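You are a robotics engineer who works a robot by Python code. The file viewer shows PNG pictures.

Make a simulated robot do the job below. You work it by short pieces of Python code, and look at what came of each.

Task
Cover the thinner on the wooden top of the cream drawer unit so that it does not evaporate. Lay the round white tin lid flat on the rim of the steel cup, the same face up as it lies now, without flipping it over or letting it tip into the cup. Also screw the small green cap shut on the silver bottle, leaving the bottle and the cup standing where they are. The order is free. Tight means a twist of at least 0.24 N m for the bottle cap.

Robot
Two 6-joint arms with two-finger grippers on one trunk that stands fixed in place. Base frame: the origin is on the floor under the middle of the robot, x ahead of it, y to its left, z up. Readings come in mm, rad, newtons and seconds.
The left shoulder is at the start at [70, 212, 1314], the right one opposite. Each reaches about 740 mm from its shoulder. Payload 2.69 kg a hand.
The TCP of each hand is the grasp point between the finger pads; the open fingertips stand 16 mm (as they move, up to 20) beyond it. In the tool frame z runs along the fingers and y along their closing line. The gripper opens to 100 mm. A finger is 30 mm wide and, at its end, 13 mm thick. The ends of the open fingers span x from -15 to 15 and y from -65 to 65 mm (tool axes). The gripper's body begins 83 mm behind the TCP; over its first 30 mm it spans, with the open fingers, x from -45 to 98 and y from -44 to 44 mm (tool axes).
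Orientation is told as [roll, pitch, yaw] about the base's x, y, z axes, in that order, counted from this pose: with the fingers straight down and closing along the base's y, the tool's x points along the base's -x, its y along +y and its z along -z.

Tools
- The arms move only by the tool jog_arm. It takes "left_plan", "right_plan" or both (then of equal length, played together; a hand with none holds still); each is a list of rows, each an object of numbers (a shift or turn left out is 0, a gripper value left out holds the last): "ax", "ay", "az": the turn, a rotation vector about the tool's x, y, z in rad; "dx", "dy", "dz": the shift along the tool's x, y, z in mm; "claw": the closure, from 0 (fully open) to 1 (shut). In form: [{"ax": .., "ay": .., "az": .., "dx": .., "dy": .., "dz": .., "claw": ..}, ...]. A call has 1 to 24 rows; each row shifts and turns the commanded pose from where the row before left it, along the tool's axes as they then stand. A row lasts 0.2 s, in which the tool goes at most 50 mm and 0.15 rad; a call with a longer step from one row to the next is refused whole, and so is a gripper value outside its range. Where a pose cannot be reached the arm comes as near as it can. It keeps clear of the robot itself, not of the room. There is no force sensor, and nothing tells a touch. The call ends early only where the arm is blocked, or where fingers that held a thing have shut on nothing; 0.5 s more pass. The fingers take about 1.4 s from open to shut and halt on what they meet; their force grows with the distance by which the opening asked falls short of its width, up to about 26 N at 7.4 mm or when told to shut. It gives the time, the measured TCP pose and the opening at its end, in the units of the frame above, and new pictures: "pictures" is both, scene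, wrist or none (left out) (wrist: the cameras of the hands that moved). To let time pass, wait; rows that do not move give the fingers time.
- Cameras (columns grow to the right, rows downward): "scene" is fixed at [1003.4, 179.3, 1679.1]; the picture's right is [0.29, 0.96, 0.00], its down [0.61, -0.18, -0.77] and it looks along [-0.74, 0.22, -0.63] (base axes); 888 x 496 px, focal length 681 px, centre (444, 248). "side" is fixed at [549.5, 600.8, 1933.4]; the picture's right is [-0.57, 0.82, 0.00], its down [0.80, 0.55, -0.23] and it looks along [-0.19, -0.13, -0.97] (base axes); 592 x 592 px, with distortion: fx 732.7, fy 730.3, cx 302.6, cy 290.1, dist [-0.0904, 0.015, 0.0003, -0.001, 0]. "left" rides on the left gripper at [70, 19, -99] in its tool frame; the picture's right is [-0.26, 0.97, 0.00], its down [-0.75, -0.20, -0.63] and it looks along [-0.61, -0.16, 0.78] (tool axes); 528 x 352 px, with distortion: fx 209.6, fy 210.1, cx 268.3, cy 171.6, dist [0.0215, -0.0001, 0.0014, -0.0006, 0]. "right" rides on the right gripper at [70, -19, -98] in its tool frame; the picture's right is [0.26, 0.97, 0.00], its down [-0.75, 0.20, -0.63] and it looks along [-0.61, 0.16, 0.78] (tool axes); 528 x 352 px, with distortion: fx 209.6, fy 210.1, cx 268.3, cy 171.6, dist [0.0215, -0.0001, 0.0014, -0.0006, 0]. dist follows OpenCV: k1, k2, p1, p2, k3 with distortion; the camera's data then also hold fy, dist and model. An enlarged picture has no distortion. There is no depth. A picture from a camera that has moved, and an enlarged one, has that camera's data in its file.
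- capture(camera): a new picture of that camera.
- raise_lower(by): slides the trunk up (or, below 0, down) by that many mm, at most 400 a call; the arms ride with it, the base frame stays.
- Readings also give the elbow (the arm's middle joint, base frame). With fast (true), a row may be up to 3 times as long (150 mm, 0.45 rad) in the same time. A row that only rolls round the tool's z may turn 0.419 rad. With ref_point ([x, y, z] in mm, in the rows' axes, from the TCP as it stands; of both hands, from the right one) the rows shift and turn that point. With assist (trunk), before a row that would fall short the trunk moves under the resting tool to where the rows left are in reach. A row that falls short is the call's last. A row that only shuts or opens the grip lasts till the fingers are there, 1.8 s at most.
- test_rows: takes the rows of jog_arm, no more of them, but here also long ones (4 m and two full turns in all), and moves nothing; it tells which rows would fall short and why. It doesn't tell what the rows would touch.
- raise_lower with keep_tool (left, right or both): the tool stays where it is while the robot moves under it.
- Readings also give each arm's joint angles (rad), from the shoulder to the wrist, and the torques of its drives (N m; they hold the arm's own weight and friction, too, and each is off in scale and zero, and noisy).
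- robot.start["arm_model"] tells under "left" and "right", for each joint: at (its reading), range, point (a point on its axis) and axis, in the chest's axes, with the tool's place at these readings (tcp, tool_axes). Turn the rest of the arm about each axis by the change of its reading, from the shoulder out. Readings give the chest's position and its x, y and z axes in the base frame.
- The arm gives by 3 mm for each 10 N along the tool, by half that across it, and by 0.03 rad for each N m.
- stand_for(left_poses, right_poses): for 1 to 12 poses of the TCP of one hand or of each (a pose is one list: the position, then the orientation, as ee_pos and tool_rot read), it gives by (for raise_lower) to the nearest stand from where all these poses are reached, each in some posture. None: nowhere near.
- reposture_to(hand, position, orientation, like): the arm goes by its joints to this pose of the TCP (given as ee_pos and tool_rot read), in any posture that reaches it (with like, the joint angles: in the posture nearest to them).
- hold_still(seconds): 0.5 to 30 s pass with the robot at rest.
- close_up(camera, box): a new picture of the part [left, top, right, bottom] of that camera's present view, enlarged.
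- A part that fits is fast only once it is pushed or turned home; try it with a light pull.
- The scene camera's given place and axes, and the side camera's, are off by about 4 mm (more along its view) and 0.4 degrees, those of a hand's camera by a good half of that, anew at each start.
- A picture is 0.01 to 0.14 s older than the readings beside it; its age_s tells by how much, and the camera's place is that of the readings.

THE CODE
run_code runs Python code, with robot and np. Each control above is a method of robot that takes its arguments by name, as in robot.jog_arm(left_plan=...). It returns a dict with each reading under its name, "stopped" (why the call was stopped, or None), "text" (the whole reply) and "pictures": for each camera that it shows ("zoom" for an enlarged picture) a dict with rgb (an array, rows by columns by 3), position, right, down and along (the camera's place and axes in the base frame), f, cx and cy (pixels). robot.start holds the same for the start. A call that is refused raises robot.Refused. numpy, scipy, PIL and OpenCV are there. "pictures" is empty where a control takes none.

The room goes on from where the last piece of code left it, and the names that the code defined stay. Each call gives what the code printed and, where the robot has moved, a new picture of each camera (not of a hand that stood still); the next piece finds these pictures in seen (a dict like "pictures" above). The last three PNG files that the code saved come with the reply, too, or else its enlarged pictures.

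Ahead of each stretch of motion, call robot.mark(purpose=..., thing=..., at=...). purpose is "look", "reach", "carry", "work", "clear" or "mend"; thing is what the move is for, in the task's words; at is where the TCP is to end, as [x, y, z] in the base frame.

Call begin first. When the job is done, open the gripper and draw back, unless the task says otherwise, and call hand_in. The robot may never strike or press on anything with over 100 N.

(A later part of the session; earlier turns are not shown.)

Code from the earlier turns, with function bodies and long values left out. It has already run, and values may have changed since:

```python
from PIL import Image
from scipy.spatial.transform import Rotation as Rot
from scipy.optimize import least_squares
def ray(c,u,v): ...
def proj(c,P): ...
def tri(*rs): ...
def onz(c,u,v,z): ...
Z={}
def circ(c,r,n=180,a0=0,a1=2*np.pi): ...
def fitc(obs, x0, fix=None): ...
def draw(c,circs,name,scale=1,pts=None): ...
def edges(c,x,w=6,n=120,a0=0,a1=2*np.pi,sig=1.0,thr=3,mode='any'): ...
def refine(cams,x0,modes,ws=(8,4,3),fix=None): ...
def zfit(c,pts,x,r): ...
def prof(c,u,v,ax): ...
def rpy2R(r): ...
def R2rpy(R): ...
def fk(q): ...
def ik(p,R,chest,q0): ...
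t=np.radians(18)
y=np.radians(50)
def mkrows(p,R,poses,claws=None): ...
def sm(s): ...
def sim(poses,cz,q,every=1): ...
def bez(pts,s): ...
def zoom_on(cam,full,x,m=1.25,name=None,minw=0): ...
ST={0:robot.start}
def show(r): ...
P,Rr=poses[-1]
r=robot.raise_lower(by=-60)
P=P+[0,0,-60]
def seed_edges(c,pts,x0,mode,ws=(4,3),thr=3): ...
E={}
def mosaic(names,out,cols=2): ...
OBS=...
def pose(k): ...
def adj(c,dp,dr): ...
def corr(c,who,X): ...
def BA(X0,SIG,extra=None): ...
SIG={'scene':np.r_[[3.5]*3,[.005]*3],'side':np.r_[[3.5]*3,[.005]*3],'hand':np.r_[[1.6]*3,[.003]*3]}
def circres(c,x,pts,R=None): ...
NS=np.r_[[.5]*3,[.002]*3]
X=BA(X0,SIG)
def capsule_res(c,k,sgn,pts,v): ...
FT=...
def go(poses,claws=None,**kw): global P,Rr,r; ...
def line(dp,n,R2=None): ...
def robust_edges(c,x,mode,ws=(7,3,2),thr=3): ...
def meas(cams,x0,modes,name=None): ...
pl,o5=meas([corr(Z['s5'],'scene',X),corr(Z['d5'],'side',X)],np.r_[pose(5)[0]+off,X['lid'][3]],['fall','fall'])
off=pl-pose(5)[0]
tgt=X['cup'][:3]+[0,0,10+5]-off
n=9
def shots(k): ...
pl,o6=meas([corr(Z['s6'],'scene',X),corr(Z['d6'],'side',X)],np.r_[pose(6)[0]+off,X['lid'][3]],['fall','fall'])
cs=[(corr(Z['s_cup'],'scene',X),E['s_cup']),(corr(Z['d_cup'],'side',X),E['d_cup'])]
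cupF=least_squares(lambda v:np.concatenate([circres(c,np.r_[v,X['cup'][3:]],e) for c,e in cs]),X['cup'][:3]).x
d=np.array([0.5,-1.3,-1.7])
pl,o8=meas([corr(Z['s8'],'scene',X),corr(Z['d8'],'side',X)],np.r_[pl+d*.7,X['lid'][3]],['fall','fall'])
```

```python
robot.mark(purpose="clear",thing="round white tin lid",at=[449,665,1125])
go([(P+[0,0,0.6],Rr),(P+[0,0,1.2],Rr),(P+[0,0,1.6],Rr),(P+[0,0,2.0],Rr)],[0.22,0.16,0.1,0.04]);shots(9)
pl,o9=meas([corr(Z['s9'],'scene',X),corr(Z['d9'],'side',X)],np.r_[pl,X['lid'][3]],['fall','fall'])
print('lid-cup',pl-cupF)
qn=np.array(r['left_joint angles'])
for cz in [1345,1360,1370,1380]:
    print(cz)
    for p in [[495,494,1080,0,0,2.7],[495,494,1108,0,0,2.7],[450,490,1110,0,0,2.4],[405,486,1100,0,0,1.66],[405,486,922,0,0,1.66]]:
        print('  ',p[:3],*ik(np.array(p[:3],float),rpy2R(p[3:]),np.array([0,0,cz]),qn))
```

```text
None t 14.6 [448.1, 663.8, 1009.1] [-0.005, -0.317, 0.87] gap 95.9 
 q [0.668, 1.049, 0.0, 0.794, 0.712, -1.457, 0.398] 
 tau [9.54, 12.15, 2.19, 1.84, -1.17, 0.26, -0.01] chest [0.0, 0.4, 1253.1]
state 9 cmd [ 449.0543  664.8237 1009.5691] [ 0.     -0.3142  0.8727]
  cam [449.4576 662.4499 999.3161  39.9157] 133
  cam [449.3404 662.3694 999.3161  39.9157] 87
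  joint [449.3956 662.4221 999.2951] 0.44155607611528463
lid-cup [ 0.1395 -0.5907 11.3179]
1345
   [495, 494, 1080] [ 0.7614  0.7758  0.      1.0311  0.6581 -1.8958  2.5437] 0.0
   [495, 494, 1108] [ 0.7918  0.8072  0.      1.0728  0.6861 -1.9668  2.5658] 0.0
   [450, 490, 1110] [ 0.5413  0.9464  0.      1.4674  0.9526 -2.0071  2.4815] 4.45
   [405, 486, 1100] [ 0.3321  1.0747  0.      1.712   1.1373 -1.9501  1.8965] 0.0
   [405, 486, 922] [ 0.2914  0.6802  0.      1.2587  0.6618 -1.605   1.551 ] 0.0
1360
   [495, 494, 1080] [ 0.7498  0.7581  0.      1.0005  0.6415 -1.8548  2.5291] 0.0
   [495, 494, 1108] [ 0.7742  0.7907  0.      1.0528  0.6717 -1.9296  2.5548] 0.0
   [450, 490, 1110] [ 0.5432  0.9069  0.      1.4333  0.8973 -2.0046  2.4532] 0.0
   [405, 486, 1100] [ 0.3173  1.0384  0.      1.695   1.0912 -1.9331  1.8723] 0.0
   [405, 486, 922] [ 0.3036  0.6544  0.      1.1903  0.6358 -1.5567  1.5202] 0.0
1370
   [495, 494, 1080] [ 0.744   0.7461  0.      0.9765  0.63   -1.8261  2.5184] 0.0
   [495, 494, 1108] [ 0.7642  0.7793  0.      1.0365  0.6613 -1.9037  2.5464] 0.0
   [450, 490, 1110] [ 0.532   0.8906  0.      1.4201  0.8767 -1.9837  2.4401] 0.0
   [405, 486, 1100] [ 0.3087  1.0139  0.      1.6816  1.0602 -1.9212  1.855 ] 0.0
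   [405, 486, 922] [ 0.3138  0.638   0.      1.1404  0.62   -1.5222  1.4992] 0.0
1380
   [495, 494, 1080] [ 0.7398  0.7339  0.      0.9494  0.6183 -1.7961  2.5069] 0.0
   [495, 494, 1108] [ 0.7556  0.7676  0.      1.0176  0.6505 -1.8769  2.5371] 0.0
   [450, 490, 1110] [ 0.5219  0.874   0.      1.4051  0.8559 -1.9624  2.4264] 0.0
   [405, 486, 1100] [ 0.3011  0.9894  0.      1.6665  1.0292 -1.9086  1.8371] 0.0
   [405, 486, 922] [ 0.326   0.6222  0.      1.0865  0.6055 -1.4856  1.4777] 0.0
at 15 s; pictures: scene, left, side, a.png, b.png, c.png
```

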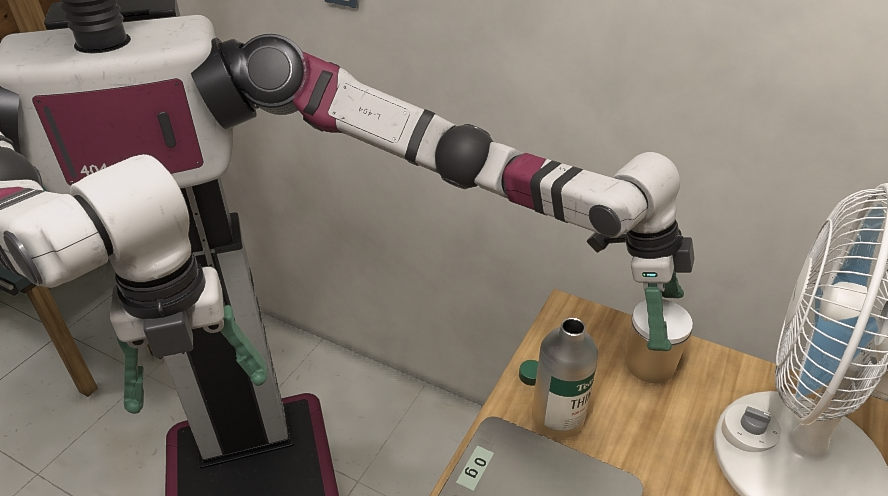

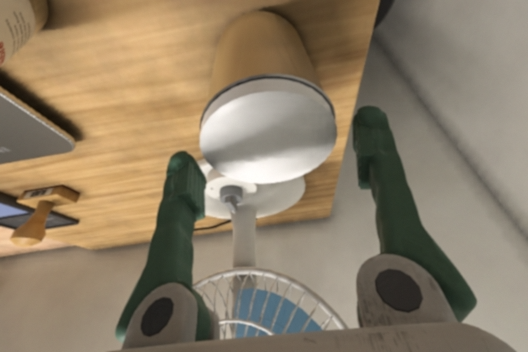

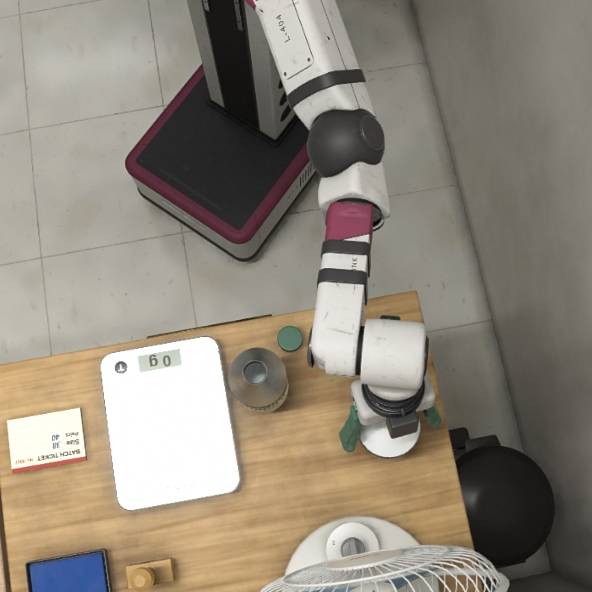

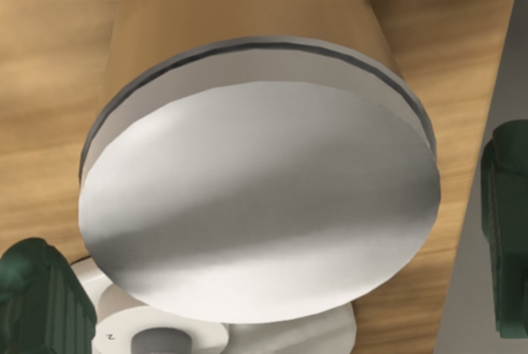

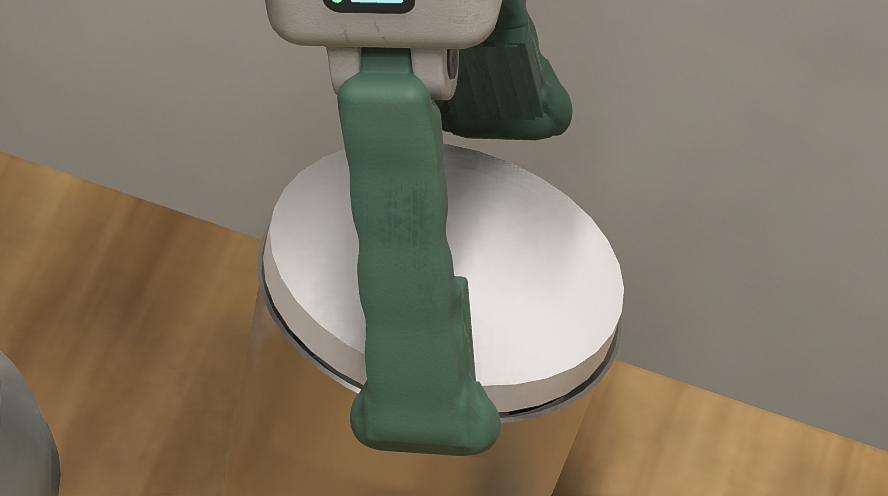

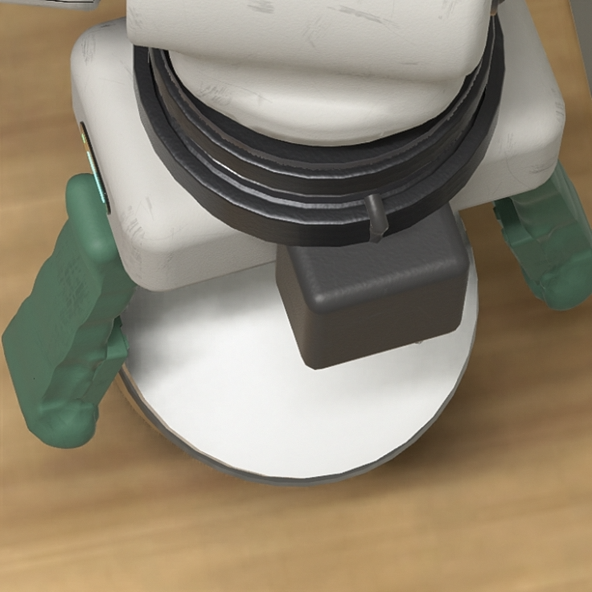

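```python
r=robot.raise_lower(by=118);show(r);ST[len(ST)]=r;P=P+[0,0,118]
def boxpts(x,y,z,n=7):
    return np.array(np.meshgrid(np.linspace(*x,n),np.linspace(*y,n),np.linspace(*z,n))).reshape(3,-1).T
def hand_parts(gap):
    parts={'body':boxpts((-22,22),(-44,44),(-120,-86),9),'box':boxpts((-45,-20),(-16,16),(-122,-83))}
    th=np.linspace(0,6.28,36)
    parts['ring']=np.vstack([np.c_[rr*np.cos(th),rr*np.sin(th),np.full(36,z)] for rr,z in[(36,-118),(36,-130),(36,-150),(42,-165)]])
    cb=boxpts((-16,16),(-14,14),(-26,2),4);parts['cam']=np.array([70,19,-99])+cb@np.array([[-.26,.97,0],[-.75,-.2,-.63],[-.61,-.16,.78]])
    f=[]
    for s in np.linspace(0,1,12):
        yo=44*(1-s)+(gap/2+15)*s
        for sg in(-1,1):
            for xx in(-15,0,15):
                f+=[[xx*(1 if s>.8 else .75),sg*yo,-80+100*s],[xx,sg*(yo-14),-80+100*s]]
    parts['fing']=np.array(f);return parts
B=X['bot'][:3].copy();C=X['cap'][:3].copy()
pz=np.linspace(902,1079,178);pr=np.interp(pz,[902,1035,1046,1060,1079],[36.5,36.5,31,15,15])
def clear(p,R,gap):
    out={}
    for k,pts in hand_parts(gap).items():
        W=p+pts@R.T;rad=np.hypot(*(W[:,:2]-B[:2]).T)
        dd=np.hypot(np.maximum(rad[:,None]-pr,0),W[:,2:3]-pz).min();out[k]=round(float(dd),1)
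    return out
for ps in [140,145,148,151,154,157,160]:
    print(ps,clear(np.r_[C[:2],923],rpy2R([0,0,np.radians(ps)]),52))
psi=np.radians(153);n=18
ss=np.arange(1,n+1)/n;ss=0.45*ss+0.55*sm(ss)
poses=[(bez([P,[420,600,1127],[385,490,1100],[412,486.5,1000]],s),rpy2R([0,-t*(1-s),y+(psi-y)*s])) for s in ss]
claws=[0.04+(0.48-0.04)*min(1,s*1.4) for s in ss]
for (p,R),c in zip(poses,claws): print(np.round(p),clear(p,R,100*(1-c)))
sim(poses,1372,np.array(r['left_joint angles']),2)
print(robot.test_rows(left_plan=mkrows(P,Rr,poses,claws))['text'])
```

```text
None t 16.6 [447.9, 664.4, 1126.7] [-0.002, -0.312, 0.871] gap 95.9 
 q [0.665, 1.047, 0.0, 0.794, 0.712, -1.456, 0.398] 
 tau [10.83, 12.37, 2.05, 2.49, -1.34, 0.19, 0.07] chest [0.4, -0.1, 1373.0]
140 {'body': 0.0, 'box': 48.2, 'ring': 7.8, 'cam': 19.9, 'fing': 5.8}
145 {'body': 1.6, 'box': 50.2, 'ring': 7.7, 'cam': 14.4, 'fing': 8.9}
148 {'body': 3.7, 'box': 51.4, 'ring': 7.8, 'cam': 11.2, 'fing': 11.0}
151 {'body': 6.0, 'box': 52.5, 'ring': 7.8, 'cam': 7.9, 'fing': 13.1}
154 {'body': 8.3, 'box': 53.6, 'ring': 7.7, 'cam': 4.6, 'fing': 15.2}
157 {'body': 10.4, 'box': 54.7, 'ring': 7.8, 'cam': 1.4, 'fing': 17.4}
160 {'body': 12.1, 'box': 55.7, 'ring': 7.9, 'cam': 0.3, 'fing': 19.2}
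[ 446.  659. 1127.] {'body': 155.6, 'box': 193.9, 'ring': 186.0, 'cam': 168.2, 'fing': 106.8}
[ 443.  651. 1127.] {'body': 151.8, 'box': 189.5, 'ring': 182.2, 'cam': 162.0, 'fing': 103.0}
[ 439.  641. 1126.] {'body': 147.2, 'box': 184.1, 'ring': 177.7, 'cam': 155.1, 'fing': 98.1}
[ 434.  629. 1125.] {'body': 142.1, 'box': 177.7, 'ring': 172.6, 'cam': 147.9, 'fing': 92.0}
[ 429.  615. 1122.] {'body': 136.6, 'box': 170.4, 'ring': 167.1, 'cam': 141.0, 'fing': 84.3}
[ 424.  600. 1119.] {'body': 130.5, 'box': 162.5, 'ring': 161.2, 'cam': 134.6, 'fing': 75.8}
[ 419.  584. 1115.] {'body': 123.9, 'box': 154.0, 'ring': 155.0, 'cam': 128.6, 'fing': 67.1}
[ 414.  568. 1109.] {'body': 116.7, 'box': 145.1, 'ring': 148.2, 'cam': 122.9, 'fing': 58.5}
[ 410.  553. 1101.] {'body': 108.8, 'box': 136.0, 'ring': 140.7, 'cam': 117.2, 'fing': 49.1}
[ 406.  538. 1092.] {'body': 100.0, 'box': 126.9, 'ring': 132.3, 'cam': 110.9, 'fing': 40.2}
[ 404.  525. 1082.] {'body': 90.4, 'box': 118.0, 'ring': 122.9, 'cam': 103.7, 'fing': 32.7}
[ 403.  513. 1070.] {'body': 80.0, 'box': 109.4, 'ring': 112.6, 'cam': 95.4, 'fing': 26.6}
[ 402.  504. 1058.] {'body': 69.3, 'box': 101.4, 'ring': 101.5, 'cam': 85.9, 'fing': 21.9}
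[ 403.  497. 1045.] {'body': 58.7, 'box': 94.4, 'ring': 90.0, 'cam': 75.5, 'fing': 20.7}
[ 405.  492. 1032.] {'body': 49.0, 'box': 88.6, 'ring': 78.6, 'cam': 64.7, 'fing': 19.9}
[ 407.  489. 1020.] {'body': 41.3, 'box': 84.3, 'ring': 67.9, 'cam': 54.4, 'fing': 19.7}
[ 410.  487. 1009.] {'body': 36.4, 'box': 79.3, 'ring': 58.5, 'cam': 45.3, 'fing': 19.5}
[ 412.  486. 1000.] {'body': 34.4, 'box': 74.1, 'ring': 50.9, 'cam': 37.5, 'fing': 19.3}
[ 446.  659. 1127.] [ 0.   -0.3   0.93] [ 0.6316  1.0493  0.      0.8657  0.7114 -1.4985  0.4951] 0.0
[ 439.  641. 1126.] [ 0.   -0.28  1.08] [ 0.5605  1.0452  0.      1.023   0.7137 -1.5986  0.7437] 0.0
[ 429.  615. 1122.] [ 0.   -0.24  1.28] [ 0.4966  1.0333  0.      1.1804  0.7266 -1.7154  1.0456] 0.0
[ 419.  584. 1115.] [ 0.   -0.2   1.52] [ 0.4413  1.0126  0.      1.3226  0.759  -1.8245  1.3802] 0.0
[ 410.  553. 1101.] [ 0.   -0.16  1.77] [ 0.3915  0.9827  0.      1.4378  0.8046 -1.8987  1.7252] 0.0
[ 404.  525. 1082.] [ 0.   -0.11  2.02] [ 0.3475  0.9417  0.      1.5125  0.8393 -1.922   2.0467] 0.0
[ 402.  504. 1058.] [ 0.   -0.07  2.26] [ 0.3138  0.8894  0.      1.5358  0.8408 -1.8974  2.3099] 0.0
[ 405.  492. 1032.] [ 0.   -0.04  2.46] [ 0.296   0.8326  0.      1.5079  0.8107 -1.8405  2.4982] 0.0
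[ 410.  487. 1009.] [ 0.   -0.01  2.62] [ 0.2947  0.784   0.      1.4471  0.7709 -1.7728  2.6152] 0.0
[ 412.  486. 1000.] [0.   0.   2.67] [ 0.2979  0.7665  0.      1.4159  0.7546 -1.7435  2.6506] 0.0
every row is in reach
at 17 s; pictures: scene, right, left, side
```

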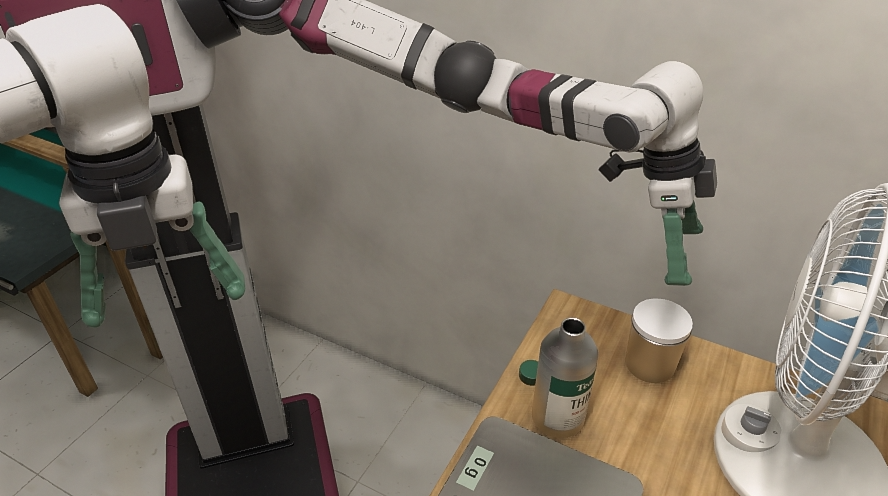

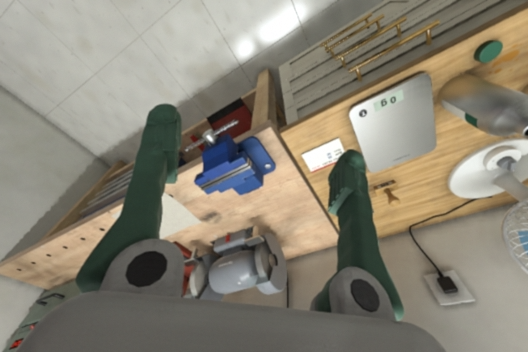

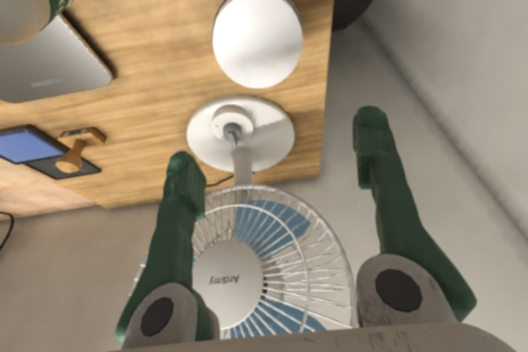

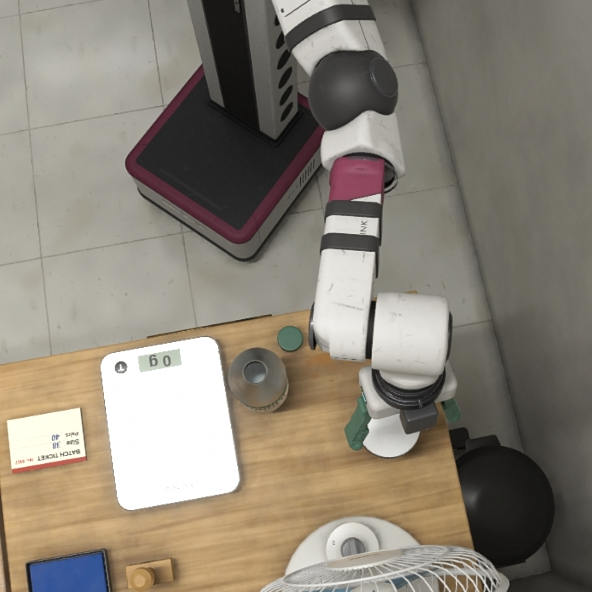

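```python
Z['s10_cam']=robot.close_up(camera='scene',box=[585,130,735,215])["pictures"]["zoom"];Image.fromarray(Z['s10_cam']['rgb']).save('s10_cam.png')
psi=np.radians(151)
poses=[(bez([P,[420,600,1127],[385,490,1100],[413,486.5,1000]],s),rpy2R([0,-t*(1-s),y+(psi-y)*s])) for s in ss]
robot.mark(purpose="reach",thing="small green cap",at=[417.5,487,923])
go(poses,claws);k=len(ST)-1
Lk=robot.capture(camera='left')['pictures']['left']
zoom_on('left',Lk,X['cap'],name=f'l{k}_cap',m=1.5)
Z[f's{k}_hand']=robot.close_up(camera='scene',box=[450,200,650,350])["pictures"]["zoom"];Image.fromarray(Z[f's{k}_hand']['rgb']).save('b.png')
Z[f'd{k}_hand']=robot.close_up(camera='side',box=[195,280,345,430])["pictures"]["zoom"];Image.fromarray(Z[f'd{k}_hand']['rgb']).save('c.png')
```

```text
None t 20.5 [412.1, 486.8, 999.7] [0.002, 0.002, 2.637] gap 52.1 
 q [0.3, 0.768, 0.0, 1.408, 0.756, -1.74, 2.613] 
 tau [8.91, 9.65, 1.93, 2.48, -1.15, 0.17, 0.12] chest [0.3, -0.4, 1373.0]
state 11 cmd [ 413.   486.5 1000. ] [0.     0.     2.6354]
at 20 s; pictures: scene, left, side, l11_cap.png, b.png, c.png
```

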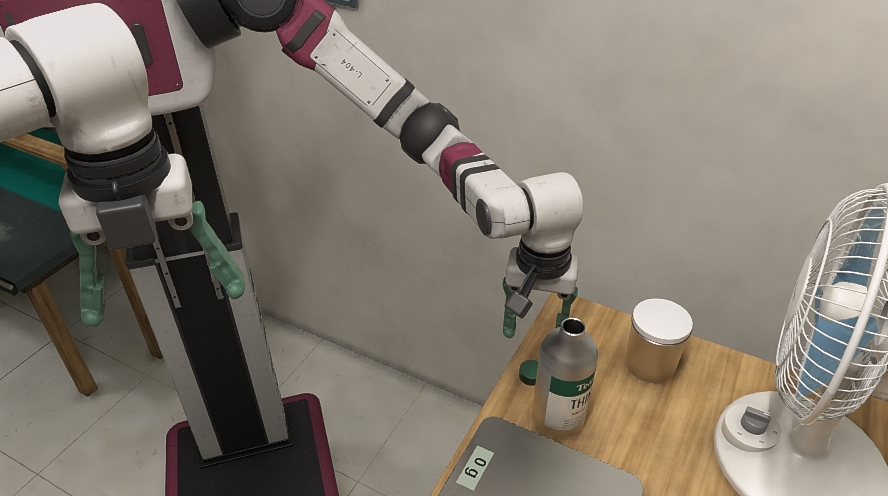

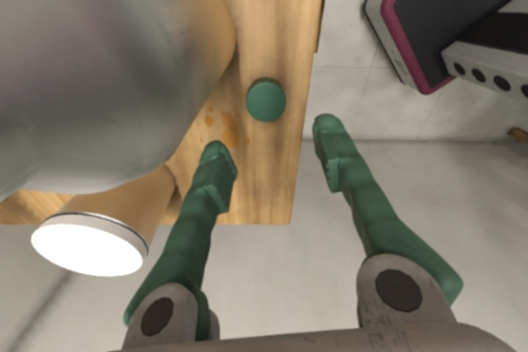

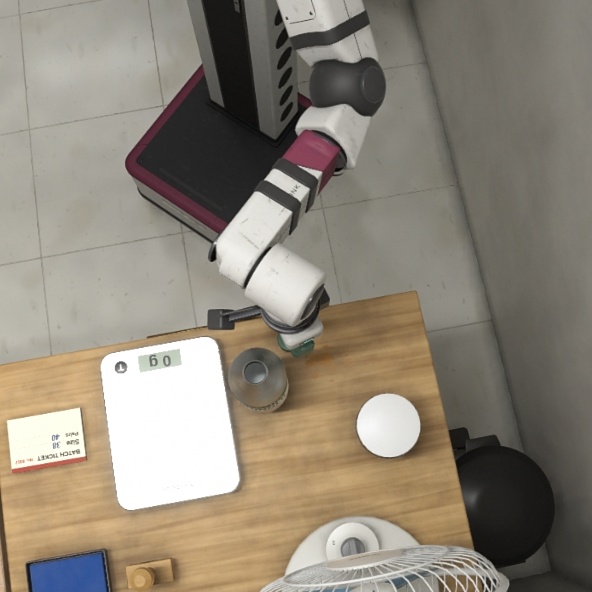

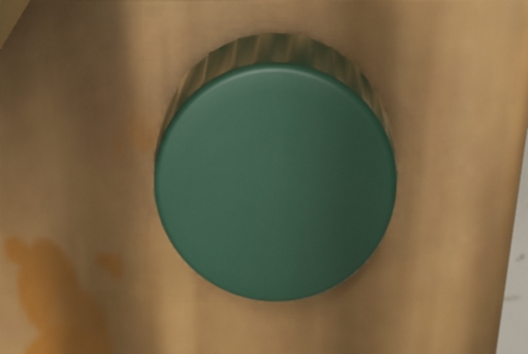

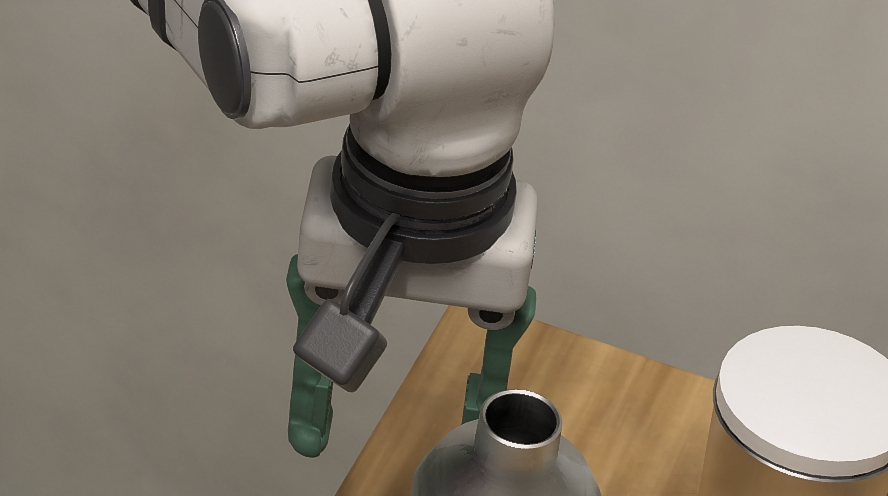

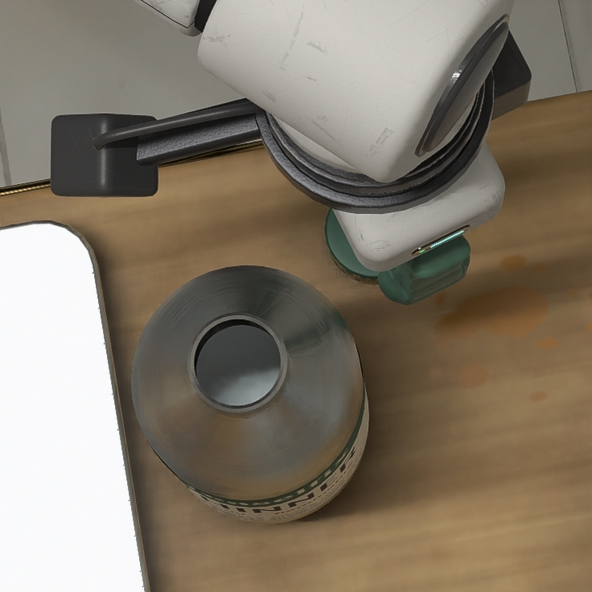

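```python
x,E['l11_cap']=seed_edges(corr(Z['l11_cap'],11,X),[(154,180),(397,178),(275,62),(275,301)],X['cap'][:4],(1,-1,0))
OBS.append(('cap',11,Z['l11_cap'],E['l11_cap']))
X0=dict(X)
for k in (3,11): X0[('n',k)]=np.zeros(6);SIG[('n',k)]=NS
# held lid seen by all three cameras at states 5 and 6
for k,o,nm in[(5,o5,'l5_lid'),(6,o6,'l6')]:
    x0=np.r_[pose(k)[0]+[-.4,-2.3,-11.3],X['lid'][3]]
    e=robust_edges(corr(Z[nm],k,X),x0,(0,0,-1),ws=(6,3,2))
    OBS+= [(f'lid{k}',k,Z[nm],e),(f'lid{k}','scene',Z[f's{k}'],o[0][1]),(f'lid{k}','side',Z[f'd{k}'],o[1][1])]
    X0[f'lid{k}']=x0;X0[('n',k)]=np.zeros(6);SIG[('n',k)]=NS
def intool(k,w,X):
    p,R=pose(k);n=X.get(('n',k),np.zeros(6));return (Rot.from_rotvec(n[3:]).as_matrix()@R).T@(w[:3]-p-n[:3])
def extra(X): return [np.array([intool(k,X[f'lid{k}'],X)[1]/0.2,(X[f'lid{k}'][3]-X['lid'][3])/0.03]) for k in(5,6)]
X=BA(X0,SIG,extra)
print([intool(k,X[f'lid{k}'],X) for k in (5,6)])
s=least_squares(lambda v:np.concatenate([capsule_res(corr(Z[n],w,X),k,sg,pts,v) for n,w,k,sg,pts in FT]),[8.5,58,9.5,6.5,0,0]);print('tips',s.x)
cx=X['cap']
print('cap bottom',fitc([(corr(Z['l11_cap'],11,X),[(277,32),(215,50),(340,50)])],cx[:4],{0:cx[0],1:cx[1],3:18.2}))
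print('stain',tri(ray(corr(Z['l2_stain'],2,X),193,70),ray(corr(Z['l1_stain'],1,X),188,93),ray(corr(Z['d11_hand'],'side',X),513,262)))
B=X['bot'][:3].copy();C=X['cap'][:3].copy()
print(clear(np.r_[C[:2],923],rpy2R([0,0,np.radians(152.5)]),52))
```

```text
[418.2322 487.7934 917.1671  17.8421] 0.03 120 0.14878025795876598
  cam [ 353.4932  620.0205 1014.9      39.9157] 136
  cam [ 451.7544  666.706  1001.6      39.9157] 71
cost 82.47899617593237
lid [328.2204 609.1243 911.0021  39.9748] +- [0.3106 0.3455 1.4436 0.0811]
cup [449.0848 663.9236 987.0602  41.1415   0.3384] +- [0.3674 0.3451 1.3491 0.1426]
bot [ 495.5916  494.9248 1078.2443   13.0398] +- [0.4542 0.4358 1.2665 0.0441]
cap [417.7157 487.5671 915.4937  17.8751   0.0918] +- [0.3779 0.3945 1.4329 0.0921]
scene [ 1.5144 -1.3726 -1.8985 -0.0013 -0.0006 -0.0025] +- [1.6693 1.5087 1.5114 0.0012]
side [ 0.5822 -1.2359  2.3415  0.001  -0.0001  0.0022] +- [1.3273 1.4691 1.6278 0.0015]
hand [ 0.6076 -2.2904  1.6313 -0.0035  0.0007 -0.002 ] +- [0.5823 0.2765 1.2328 0.0013]
('n', 0) [-0.6412  0.1869  0.082  -0.0002 -0.0007  0.0004] +- [0.3993 0.4271 0.3973 0.0015]
('n', 1) [ 0.6371  0.2786  0.3281 -0.0002  0.0002  0.    ] +- [0.2456 0.2524 0.2384 0.0012]
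('n', 2) [-0.4391  0.5105  0.0259  0.0009  0.0013  0.0012] +- [0.2348 0.2398 0.2586 0.0012]
('n', 3) [ 0.8336  0.3552  0.2973  0.0003 -0.      0.    ] +- [0.2584 0.2524 0.3086 0.0018]
('n', 11) [-0.2402 -0.0963  0.1356 -0.0001  0.0004 -0.    ] +- [0.4555 0.3663 0.3498 0.0019]
lid5 [ 353.8801  620.0201 1013.1631   39.9785] +- [0.3236 0.3564 1.343  0.0845]
('n', 5) [ 0.1461 -0.3341 -0.3661 -0.0001 -0.0005  0.    ] +- [0.2808 0.2618 0.2976 0.0018]
lid6 [ 449.4761  664.4164 1001.4943   39.9547] +- [0.3683 0.3542 1.3465 0.0834]
('n', 6) [-0.3391 -0.8473 -0.5112 -0.0006  0.0008  0.    ] +- [0.3615 0.3651 0.3242 0.0019]
[array([ 4.7327,  0.044 , 11.785 ]), array([ 4.3515, -0.0517, 10.0396])]
tips [ 8.2889 57.7902  7.4033  7.7886 -0.9622  0.1902]
cap bottom (array([417.7157, 487.5671, 900.7016,  18.2   ]), 0.14)
stain (array([397.2667, 534.4744, 900.9269]), [0.2, 0.1, 0.2])
{'body': 7.2, 'box': 53.2, 'ring': 7.9, 'cam': 6.5, 'fing': 14.2}
at 20 s; pictures: none, as the robot has not moved
```

```python
go(line(np.array([418.0,487.5,922.2])-P,8,rpy2R([0,0,np.radians(152.5)])));k=len(ST)-1
Lk=robot.capture(camera='left')['pictures']['left']
Z[f'l{k}_cap']=robot.close_up(camera='left',box=[195,85,345,185])["pictures"]["zoom"];Image.fromarray(Z[f'l{k}_cap']['rgb']).save('a.png')
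c=corr(Z[f'l{k}_cap'],k,X)
e=robust_edges(c,X['cap'],(1,-1,0),ws=(14,5,3))
pc=least_squares(lambda v:circres(c,np.r_[v,X['cap'][3:]],e),C).x;print(pc,'in tool',intool(k,pc,X))
Z[f's{k}_hand']=robot.close_up(camera='scene',box=[450,270,650,440])["pictures"]["zoom"];Image.fromarray(Z[f's{k}_hand']['rgb']).save('b.png')
```

```text
None t 22.3 [418.6, 486.8, 922.9] [0.003, 0.0, 2.663] gap 52.1 
 q [0.382, 0.621, 0.0, 1.031, 0.597, -1.494, 2.466] 
 tau [9.02, 8.69, 1.83, 2.51, -1.26, 0.05, 0.1] chest [0.1, -0.4, 1373.0]
state 12 cmd [418.  487.5 922.2] [0.     0.     2.6616]
  cam [417.1793 487.7631 915.4937  17.8751] 116
[417.2351 487.7087 915.5128] in tool [-1.63   -0.2002  7.3867]
at 22 s; pictures: scene, left, side, a.png, b.png
```

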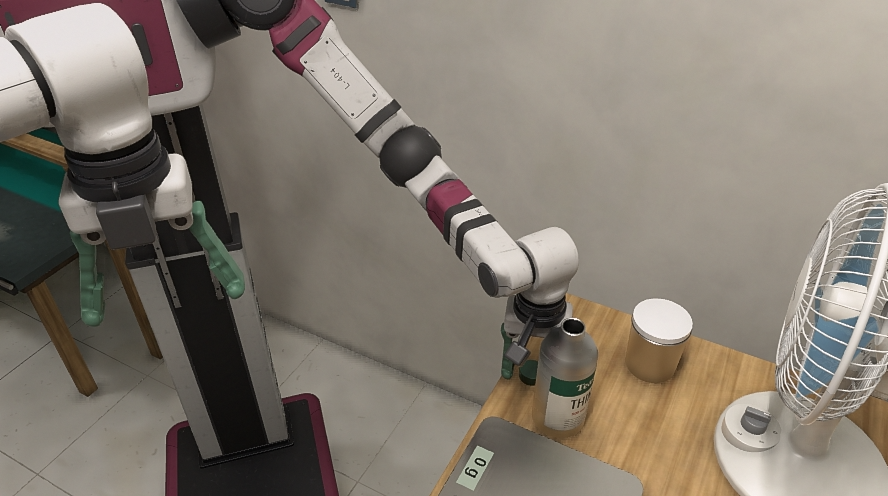

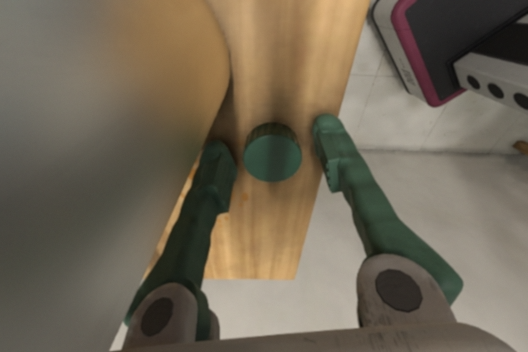

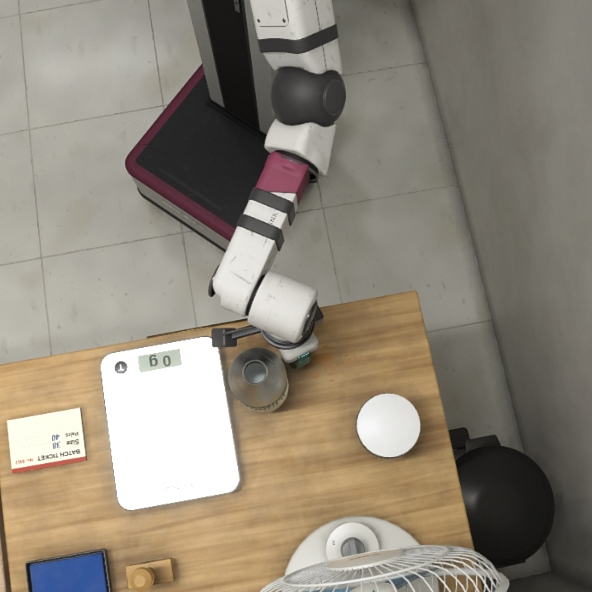

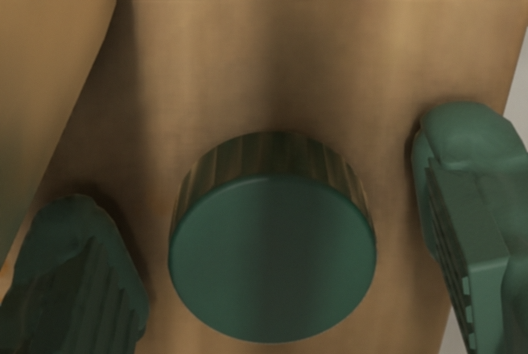

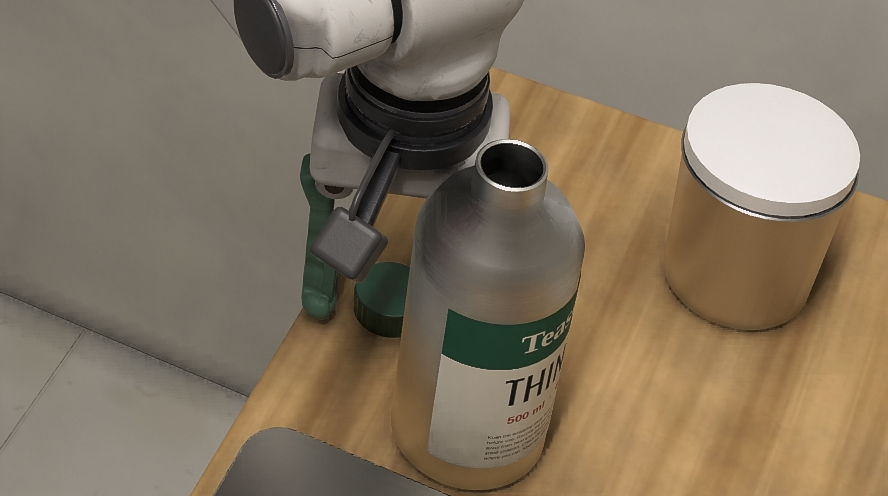

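```python
p2=P+Rr@np.array([-1.5,0,0.2])
go([(p2,Rr),(p2,Rr)],[0.55,1.0]);k=len(ST)-1
def capintool(k,guess):
    Z[f'l{k}_cap']=robot.close_up(camera='left',box=[195,85,345,185])["pictures"]["zoom"];Image.fromarray(Z[f'l{k}_cap']['rgb']).save('a.png')
    c=corr(Z[f'l{k}_cap'],k,X);p,R=pose(k);g=p+R@np.array(guess)
    e=robust_edges(c,np.r_[g,X['cap'][3]],(1,-1,0),ws=(10,5,3),thr=1.5)
    pc=least_squares(lambda v:circres(c,np.r_[v,X['cap'][3:]],e),g).x
    s=least_squares(lambda v:circres(c,np.r_[v[:3],X['cap'][3:]],e,R@Rot.from_rotvec([v[3],v[4],0]).as_matrix()),np.r_[g,0,0])
    print(pc,'in tool',intool(k,pc,X),'free',intool(k,s.x,X),'tilt',s.x[3:]);return intool(k,pc,X)
ct=capintool(k,[0,0,7.2])
```

```text
None t 23.4 [416.2, 486.8, 922.9] [0.003, 0.0, 2.663] gap 35.8 
 q [0.375, 0.623, 0.0, 1.038, 0.6, -1.494, 2.468] 
 tau [9.76, 9.5, 2.0, 2.38, -1.12, 0.0, 0.03] chest [-0.0, -0.5, 1373.0]
state 13 cmd [416.6695 488.1926 922.    ] [0.     0.     2.6616]
  cam [417.9856 486.5826 915.7     17.8751] 118
[417.427  486.9904 914.6623] in tool [ 1.0014 -0.7588  8.2355] free [ 0.752  -0.7937  8.6308] tilt [ 0.0038 -0.0088]
at 23 s; pictures: scene, left, side, a.png
```

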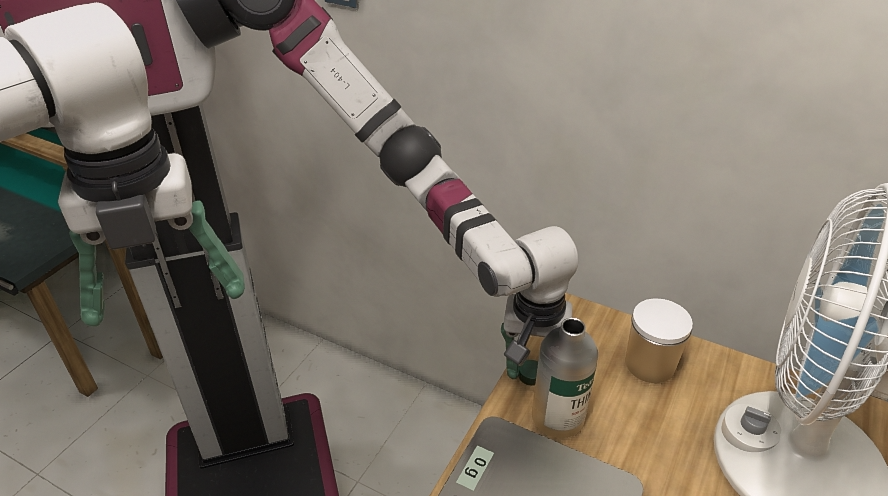

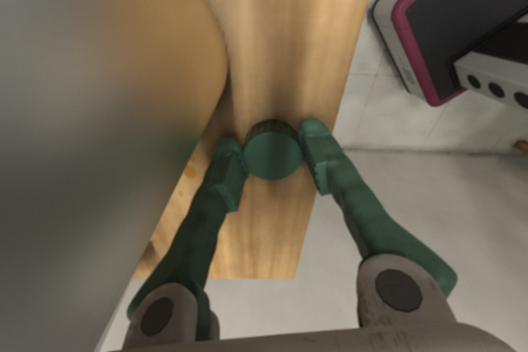

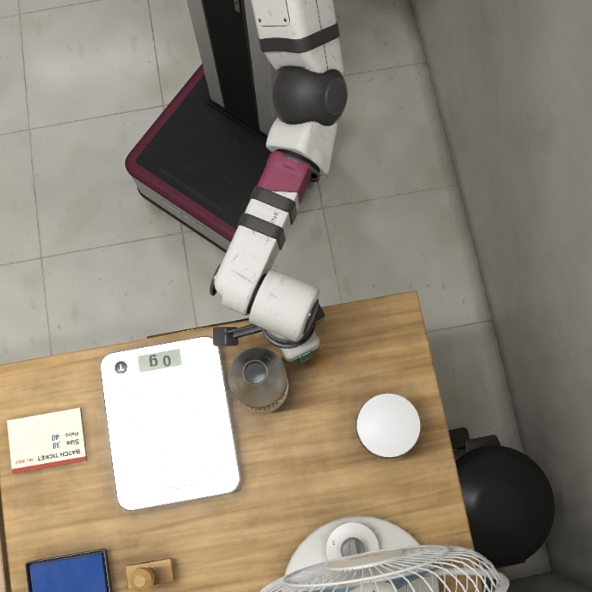

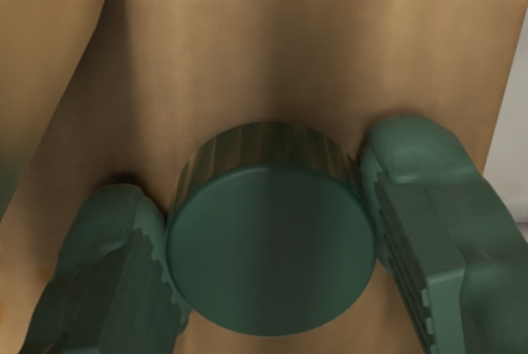

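```python
psi0=R2rpy(Rr)[2];psi1=3.06
R1=rpy2R([0,0,psi1]);ecc=np.array([1.1,-0.5,0])
end=np.r_[B[:2],1108]-R1@ecc
wx=np.array([[0,0],[.04,0],[.15,-1],[.33,-1],[.53,0],[.71,3],[.86,10],[.96,22],[1.01,38],[1.025,54],[1.02,67],[1.008,75],[1,78]])
poses=[]
for i,(a,b) in enumerate(wx[1:]):
    s=sm(np.clip((i-2)/(len(wx)-4),0,1))
    poses.append((np.r_[P[:2]+(end[:2]-P[:2])*b/78,P[2]+(end[2]-P[2])*a],rpy2R([0,0,psi0+(psi1-psi0)*s])))
for p,R in poses:
    cb=p[2]-22.5;rad=np.hypot(*(p[:2]-B[:2]))-19.5
    print(np.round(p),clear(p,R,36),'cap',np.round(np.hypot(np.maximum(rad-pr,0),cb-pz).min(),1))
sim(poses,1373,np.array(r['left_joint angles']))
print(robot.test_rows(left_plan=mkrows(P,Rr,poses+[(end-[0,0,28],R1)]))['text'])
Z['s_ref']=robot.close_up(camera='scene',box=[500,305,640,445])["pictures"]["zoom"]
Z['s_lab0']=robot.close_up(camera='scene',box=[500,360,630,445])["pictures"]["zoom"]
```

```text
[417. 488. 929.] {'body': 8.4, 'box': 54.3, 'ring': 11.6, 'cam': 6.5, 'fing': 15.9} cap 23.2
[416. 488. 950.] {'body': 9.3, 'box': 55.3, 'ring': 25.2, 'cam': 14.3, 'fing': 16.8} cap 24.2
[416. 488. 983.] {'body': 27.3, 'box': 63.5, 'ring': 36.8, 'cam': 30.5, 'fing': 16.8} cap 24.2
[ 417.  488. 1021.] {'body': 41.1, 'box': 80.0, 'ring': 65.9, 'cam': 46.3, 'fing': 16.4} cap 23.2
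[ 420.  488. 1054.] {'body': 67.8, 'box': 94.0, 'ring': 96.4, 'cam': 71.2, 'fing': 15.0} cap 20.2
[ 427.  489. 1082.] {'body': 92.4, 'box': 109.8, 'ring': 122.4, 'cam': 95.7, 'fing': 22.6} cap 23.0
[ 439.  490. 1101.] {'body': 108.7, 'box': 119.5, 'ring': 139.7, 'cam': 113.4, 'fing': 22.9} cap 22.7
[ 455.  491. 1110.] {'body': 116.9, 'box': 122.0, 'ring': 148.9, 'cam': 124.1, 'fing': 14.4} cap 10.7
[ 471.  493. 1113.] {'body': 119.7, 'box': 120.3, 'ring': 151.7, 'cam': 130.5, 'fing': 13.7} cap 11.2
[ 483.  494. 1112.] {'body': 118.7, 'box': 117.0, 'ring': 151.0, 'cam': 133.8, 'fing': 12.8} cap 10.2
[ 491.  494. 1109.] {'body': 116.5, 'box': 113.8, 'ring': 149.4, 'cam': 135.0, 'fing': 11.0} cap 8.0
[ 494.  495. 1108.] {'body': 115.0, 'box': 112.2, 'ring': 148.3, 'cam': 135.0, 'fing': 9.7} cap 6.5
[417. 488. 929.] [0.   0.   2.66] [ 0.3614  0.6359  0.      1.0827  0.6121 -1.5194  2.4827] 0.0
[416. 488. 950.] [0.   0.   2.66] [ 0.3368  0.67    0.      1.1909  0.6459 -1.5921  2.5274] 0.0
[416. 488. 983.] [0.   0.   2.66] [ 0.3192  0.729   0.      1.3272  0.709  -1.6929  2.5937] 0.0
[ 417.  488. 1021.] [0.   0.   2.68] [ 0.32    0.7995  0.      1.442   0.79   -1.7865  2.6772] 0.0
[ 420.  488. 1054.] [0.   0.   2.71] [ 0.342   0.8624  0.      1.5108  0.8653 -1.8585  2.7686] 0.0
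[ 427.  489. 1082.] [0.   0.   2.76] [ 0.3897  0.9023  0.      1.5267  0.9122 -1.9156  2.8484] 0.0
[ 439.  490. 1101.] [0.   0.   2.83] [ 0.4608  0.9048  0.      1.4835  0.9071 -1.9569  2.8976] 0.0
[ 455.  491. 1110.] [0.   0.   2.89] [ 0.5459  0.8764  0.      1.3892  0.8536 -1.9751  2.9143] 0.0
[ 471.  493. 1113.] [0.   0.   2.96] [ 0.6274  0.8394  0.      1.2724  0.7832 -1.9668  2.9148] 0.0
[ 483.  494. 1112.] [0.   0.   3.01] [ 0.6938  0.8076  0.      1.1603  0.7209 -1.9407  2.9118] 0.0
[ 491.  494. 1109.] [0.   0.   3.05] [ 0.7359  0.7873  0.      1.0809  0.6811 -1.9142  2.9117] 0.0
[ 494.  495. 1108.] [0.   0.   3.06] [ 0.7519  0.7792  0.      1.0479  0.6656 -1.9011  2.9107] 0.0
every row is in reach
at 23 s; pictures: scene, side, 126_zoom.png, 127_zoom.png
```

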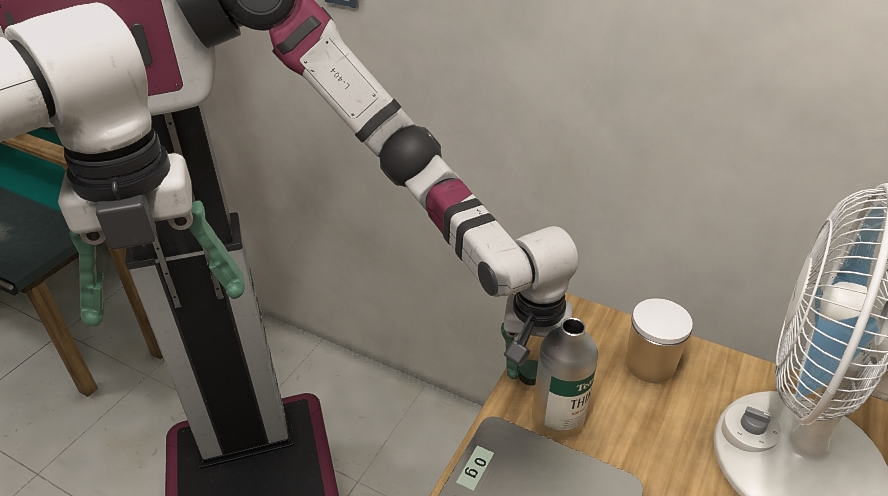

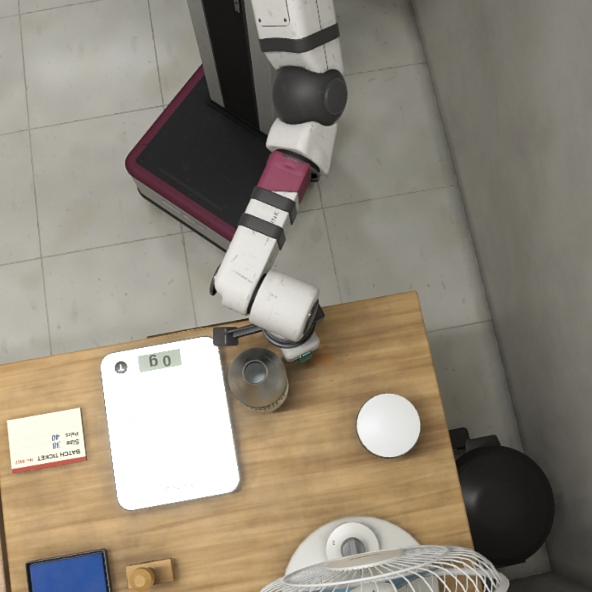

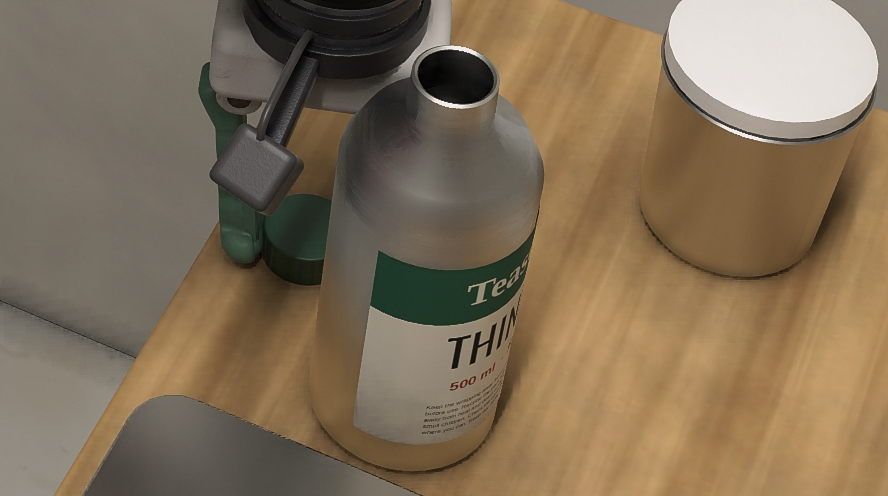

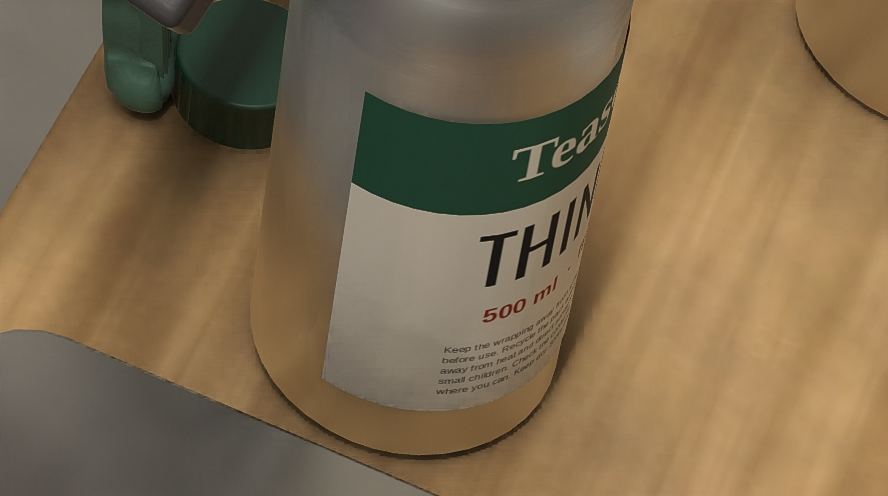

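```python
robot.mark(purpose="carry",thing="small green cap",at=[float(end[0]),float(end[1]),1090])
go(poses);k=len(ST)-1
ct=capintool(k,ct)
Z[f'l{k}_n']=robot.close_up(camera='left',box=[205,95,340,185])["pictures"]["zoom"];Image.fromarray(Z[f'l{k}_n']['rgb']).save('a.png')
Z[f's{k}_n']=robot.close_up(camera='scene',box=[510,275,640,360])["pictures"]["zoom"];Image.fromarray(Z[f's{k}_n']['rgb']).save('b.png')
```

```text
None t 26.3 [493.2, 493.8, 1107.9] [0.002, 0.002, 3.06] gap 35.8 
 q [0.749, 0.78, 0.0, 1.059, 0.67, -1.906, 2.916] 
 tau [12.7, 8.8, 1.9, 2.4, -1.2, 0.14, 0.02] chest [0.2, -0.3, 1373.0]
state 14 cmd [ 494.4545  494.5161 1108.    ] [0.   0.   3.06]
  cam [ 494.0009  492.2331 1099.665    17.8751] 69
[ 493.8234  492.2983 1099.4263] in tool [0.7267 1.4289 8.478 ] free [0.7841 1.4495 8.4813] tilt [-0.0024  0.0051]
at 26 s; pictures: scene, left, side, a.png, b.png
```

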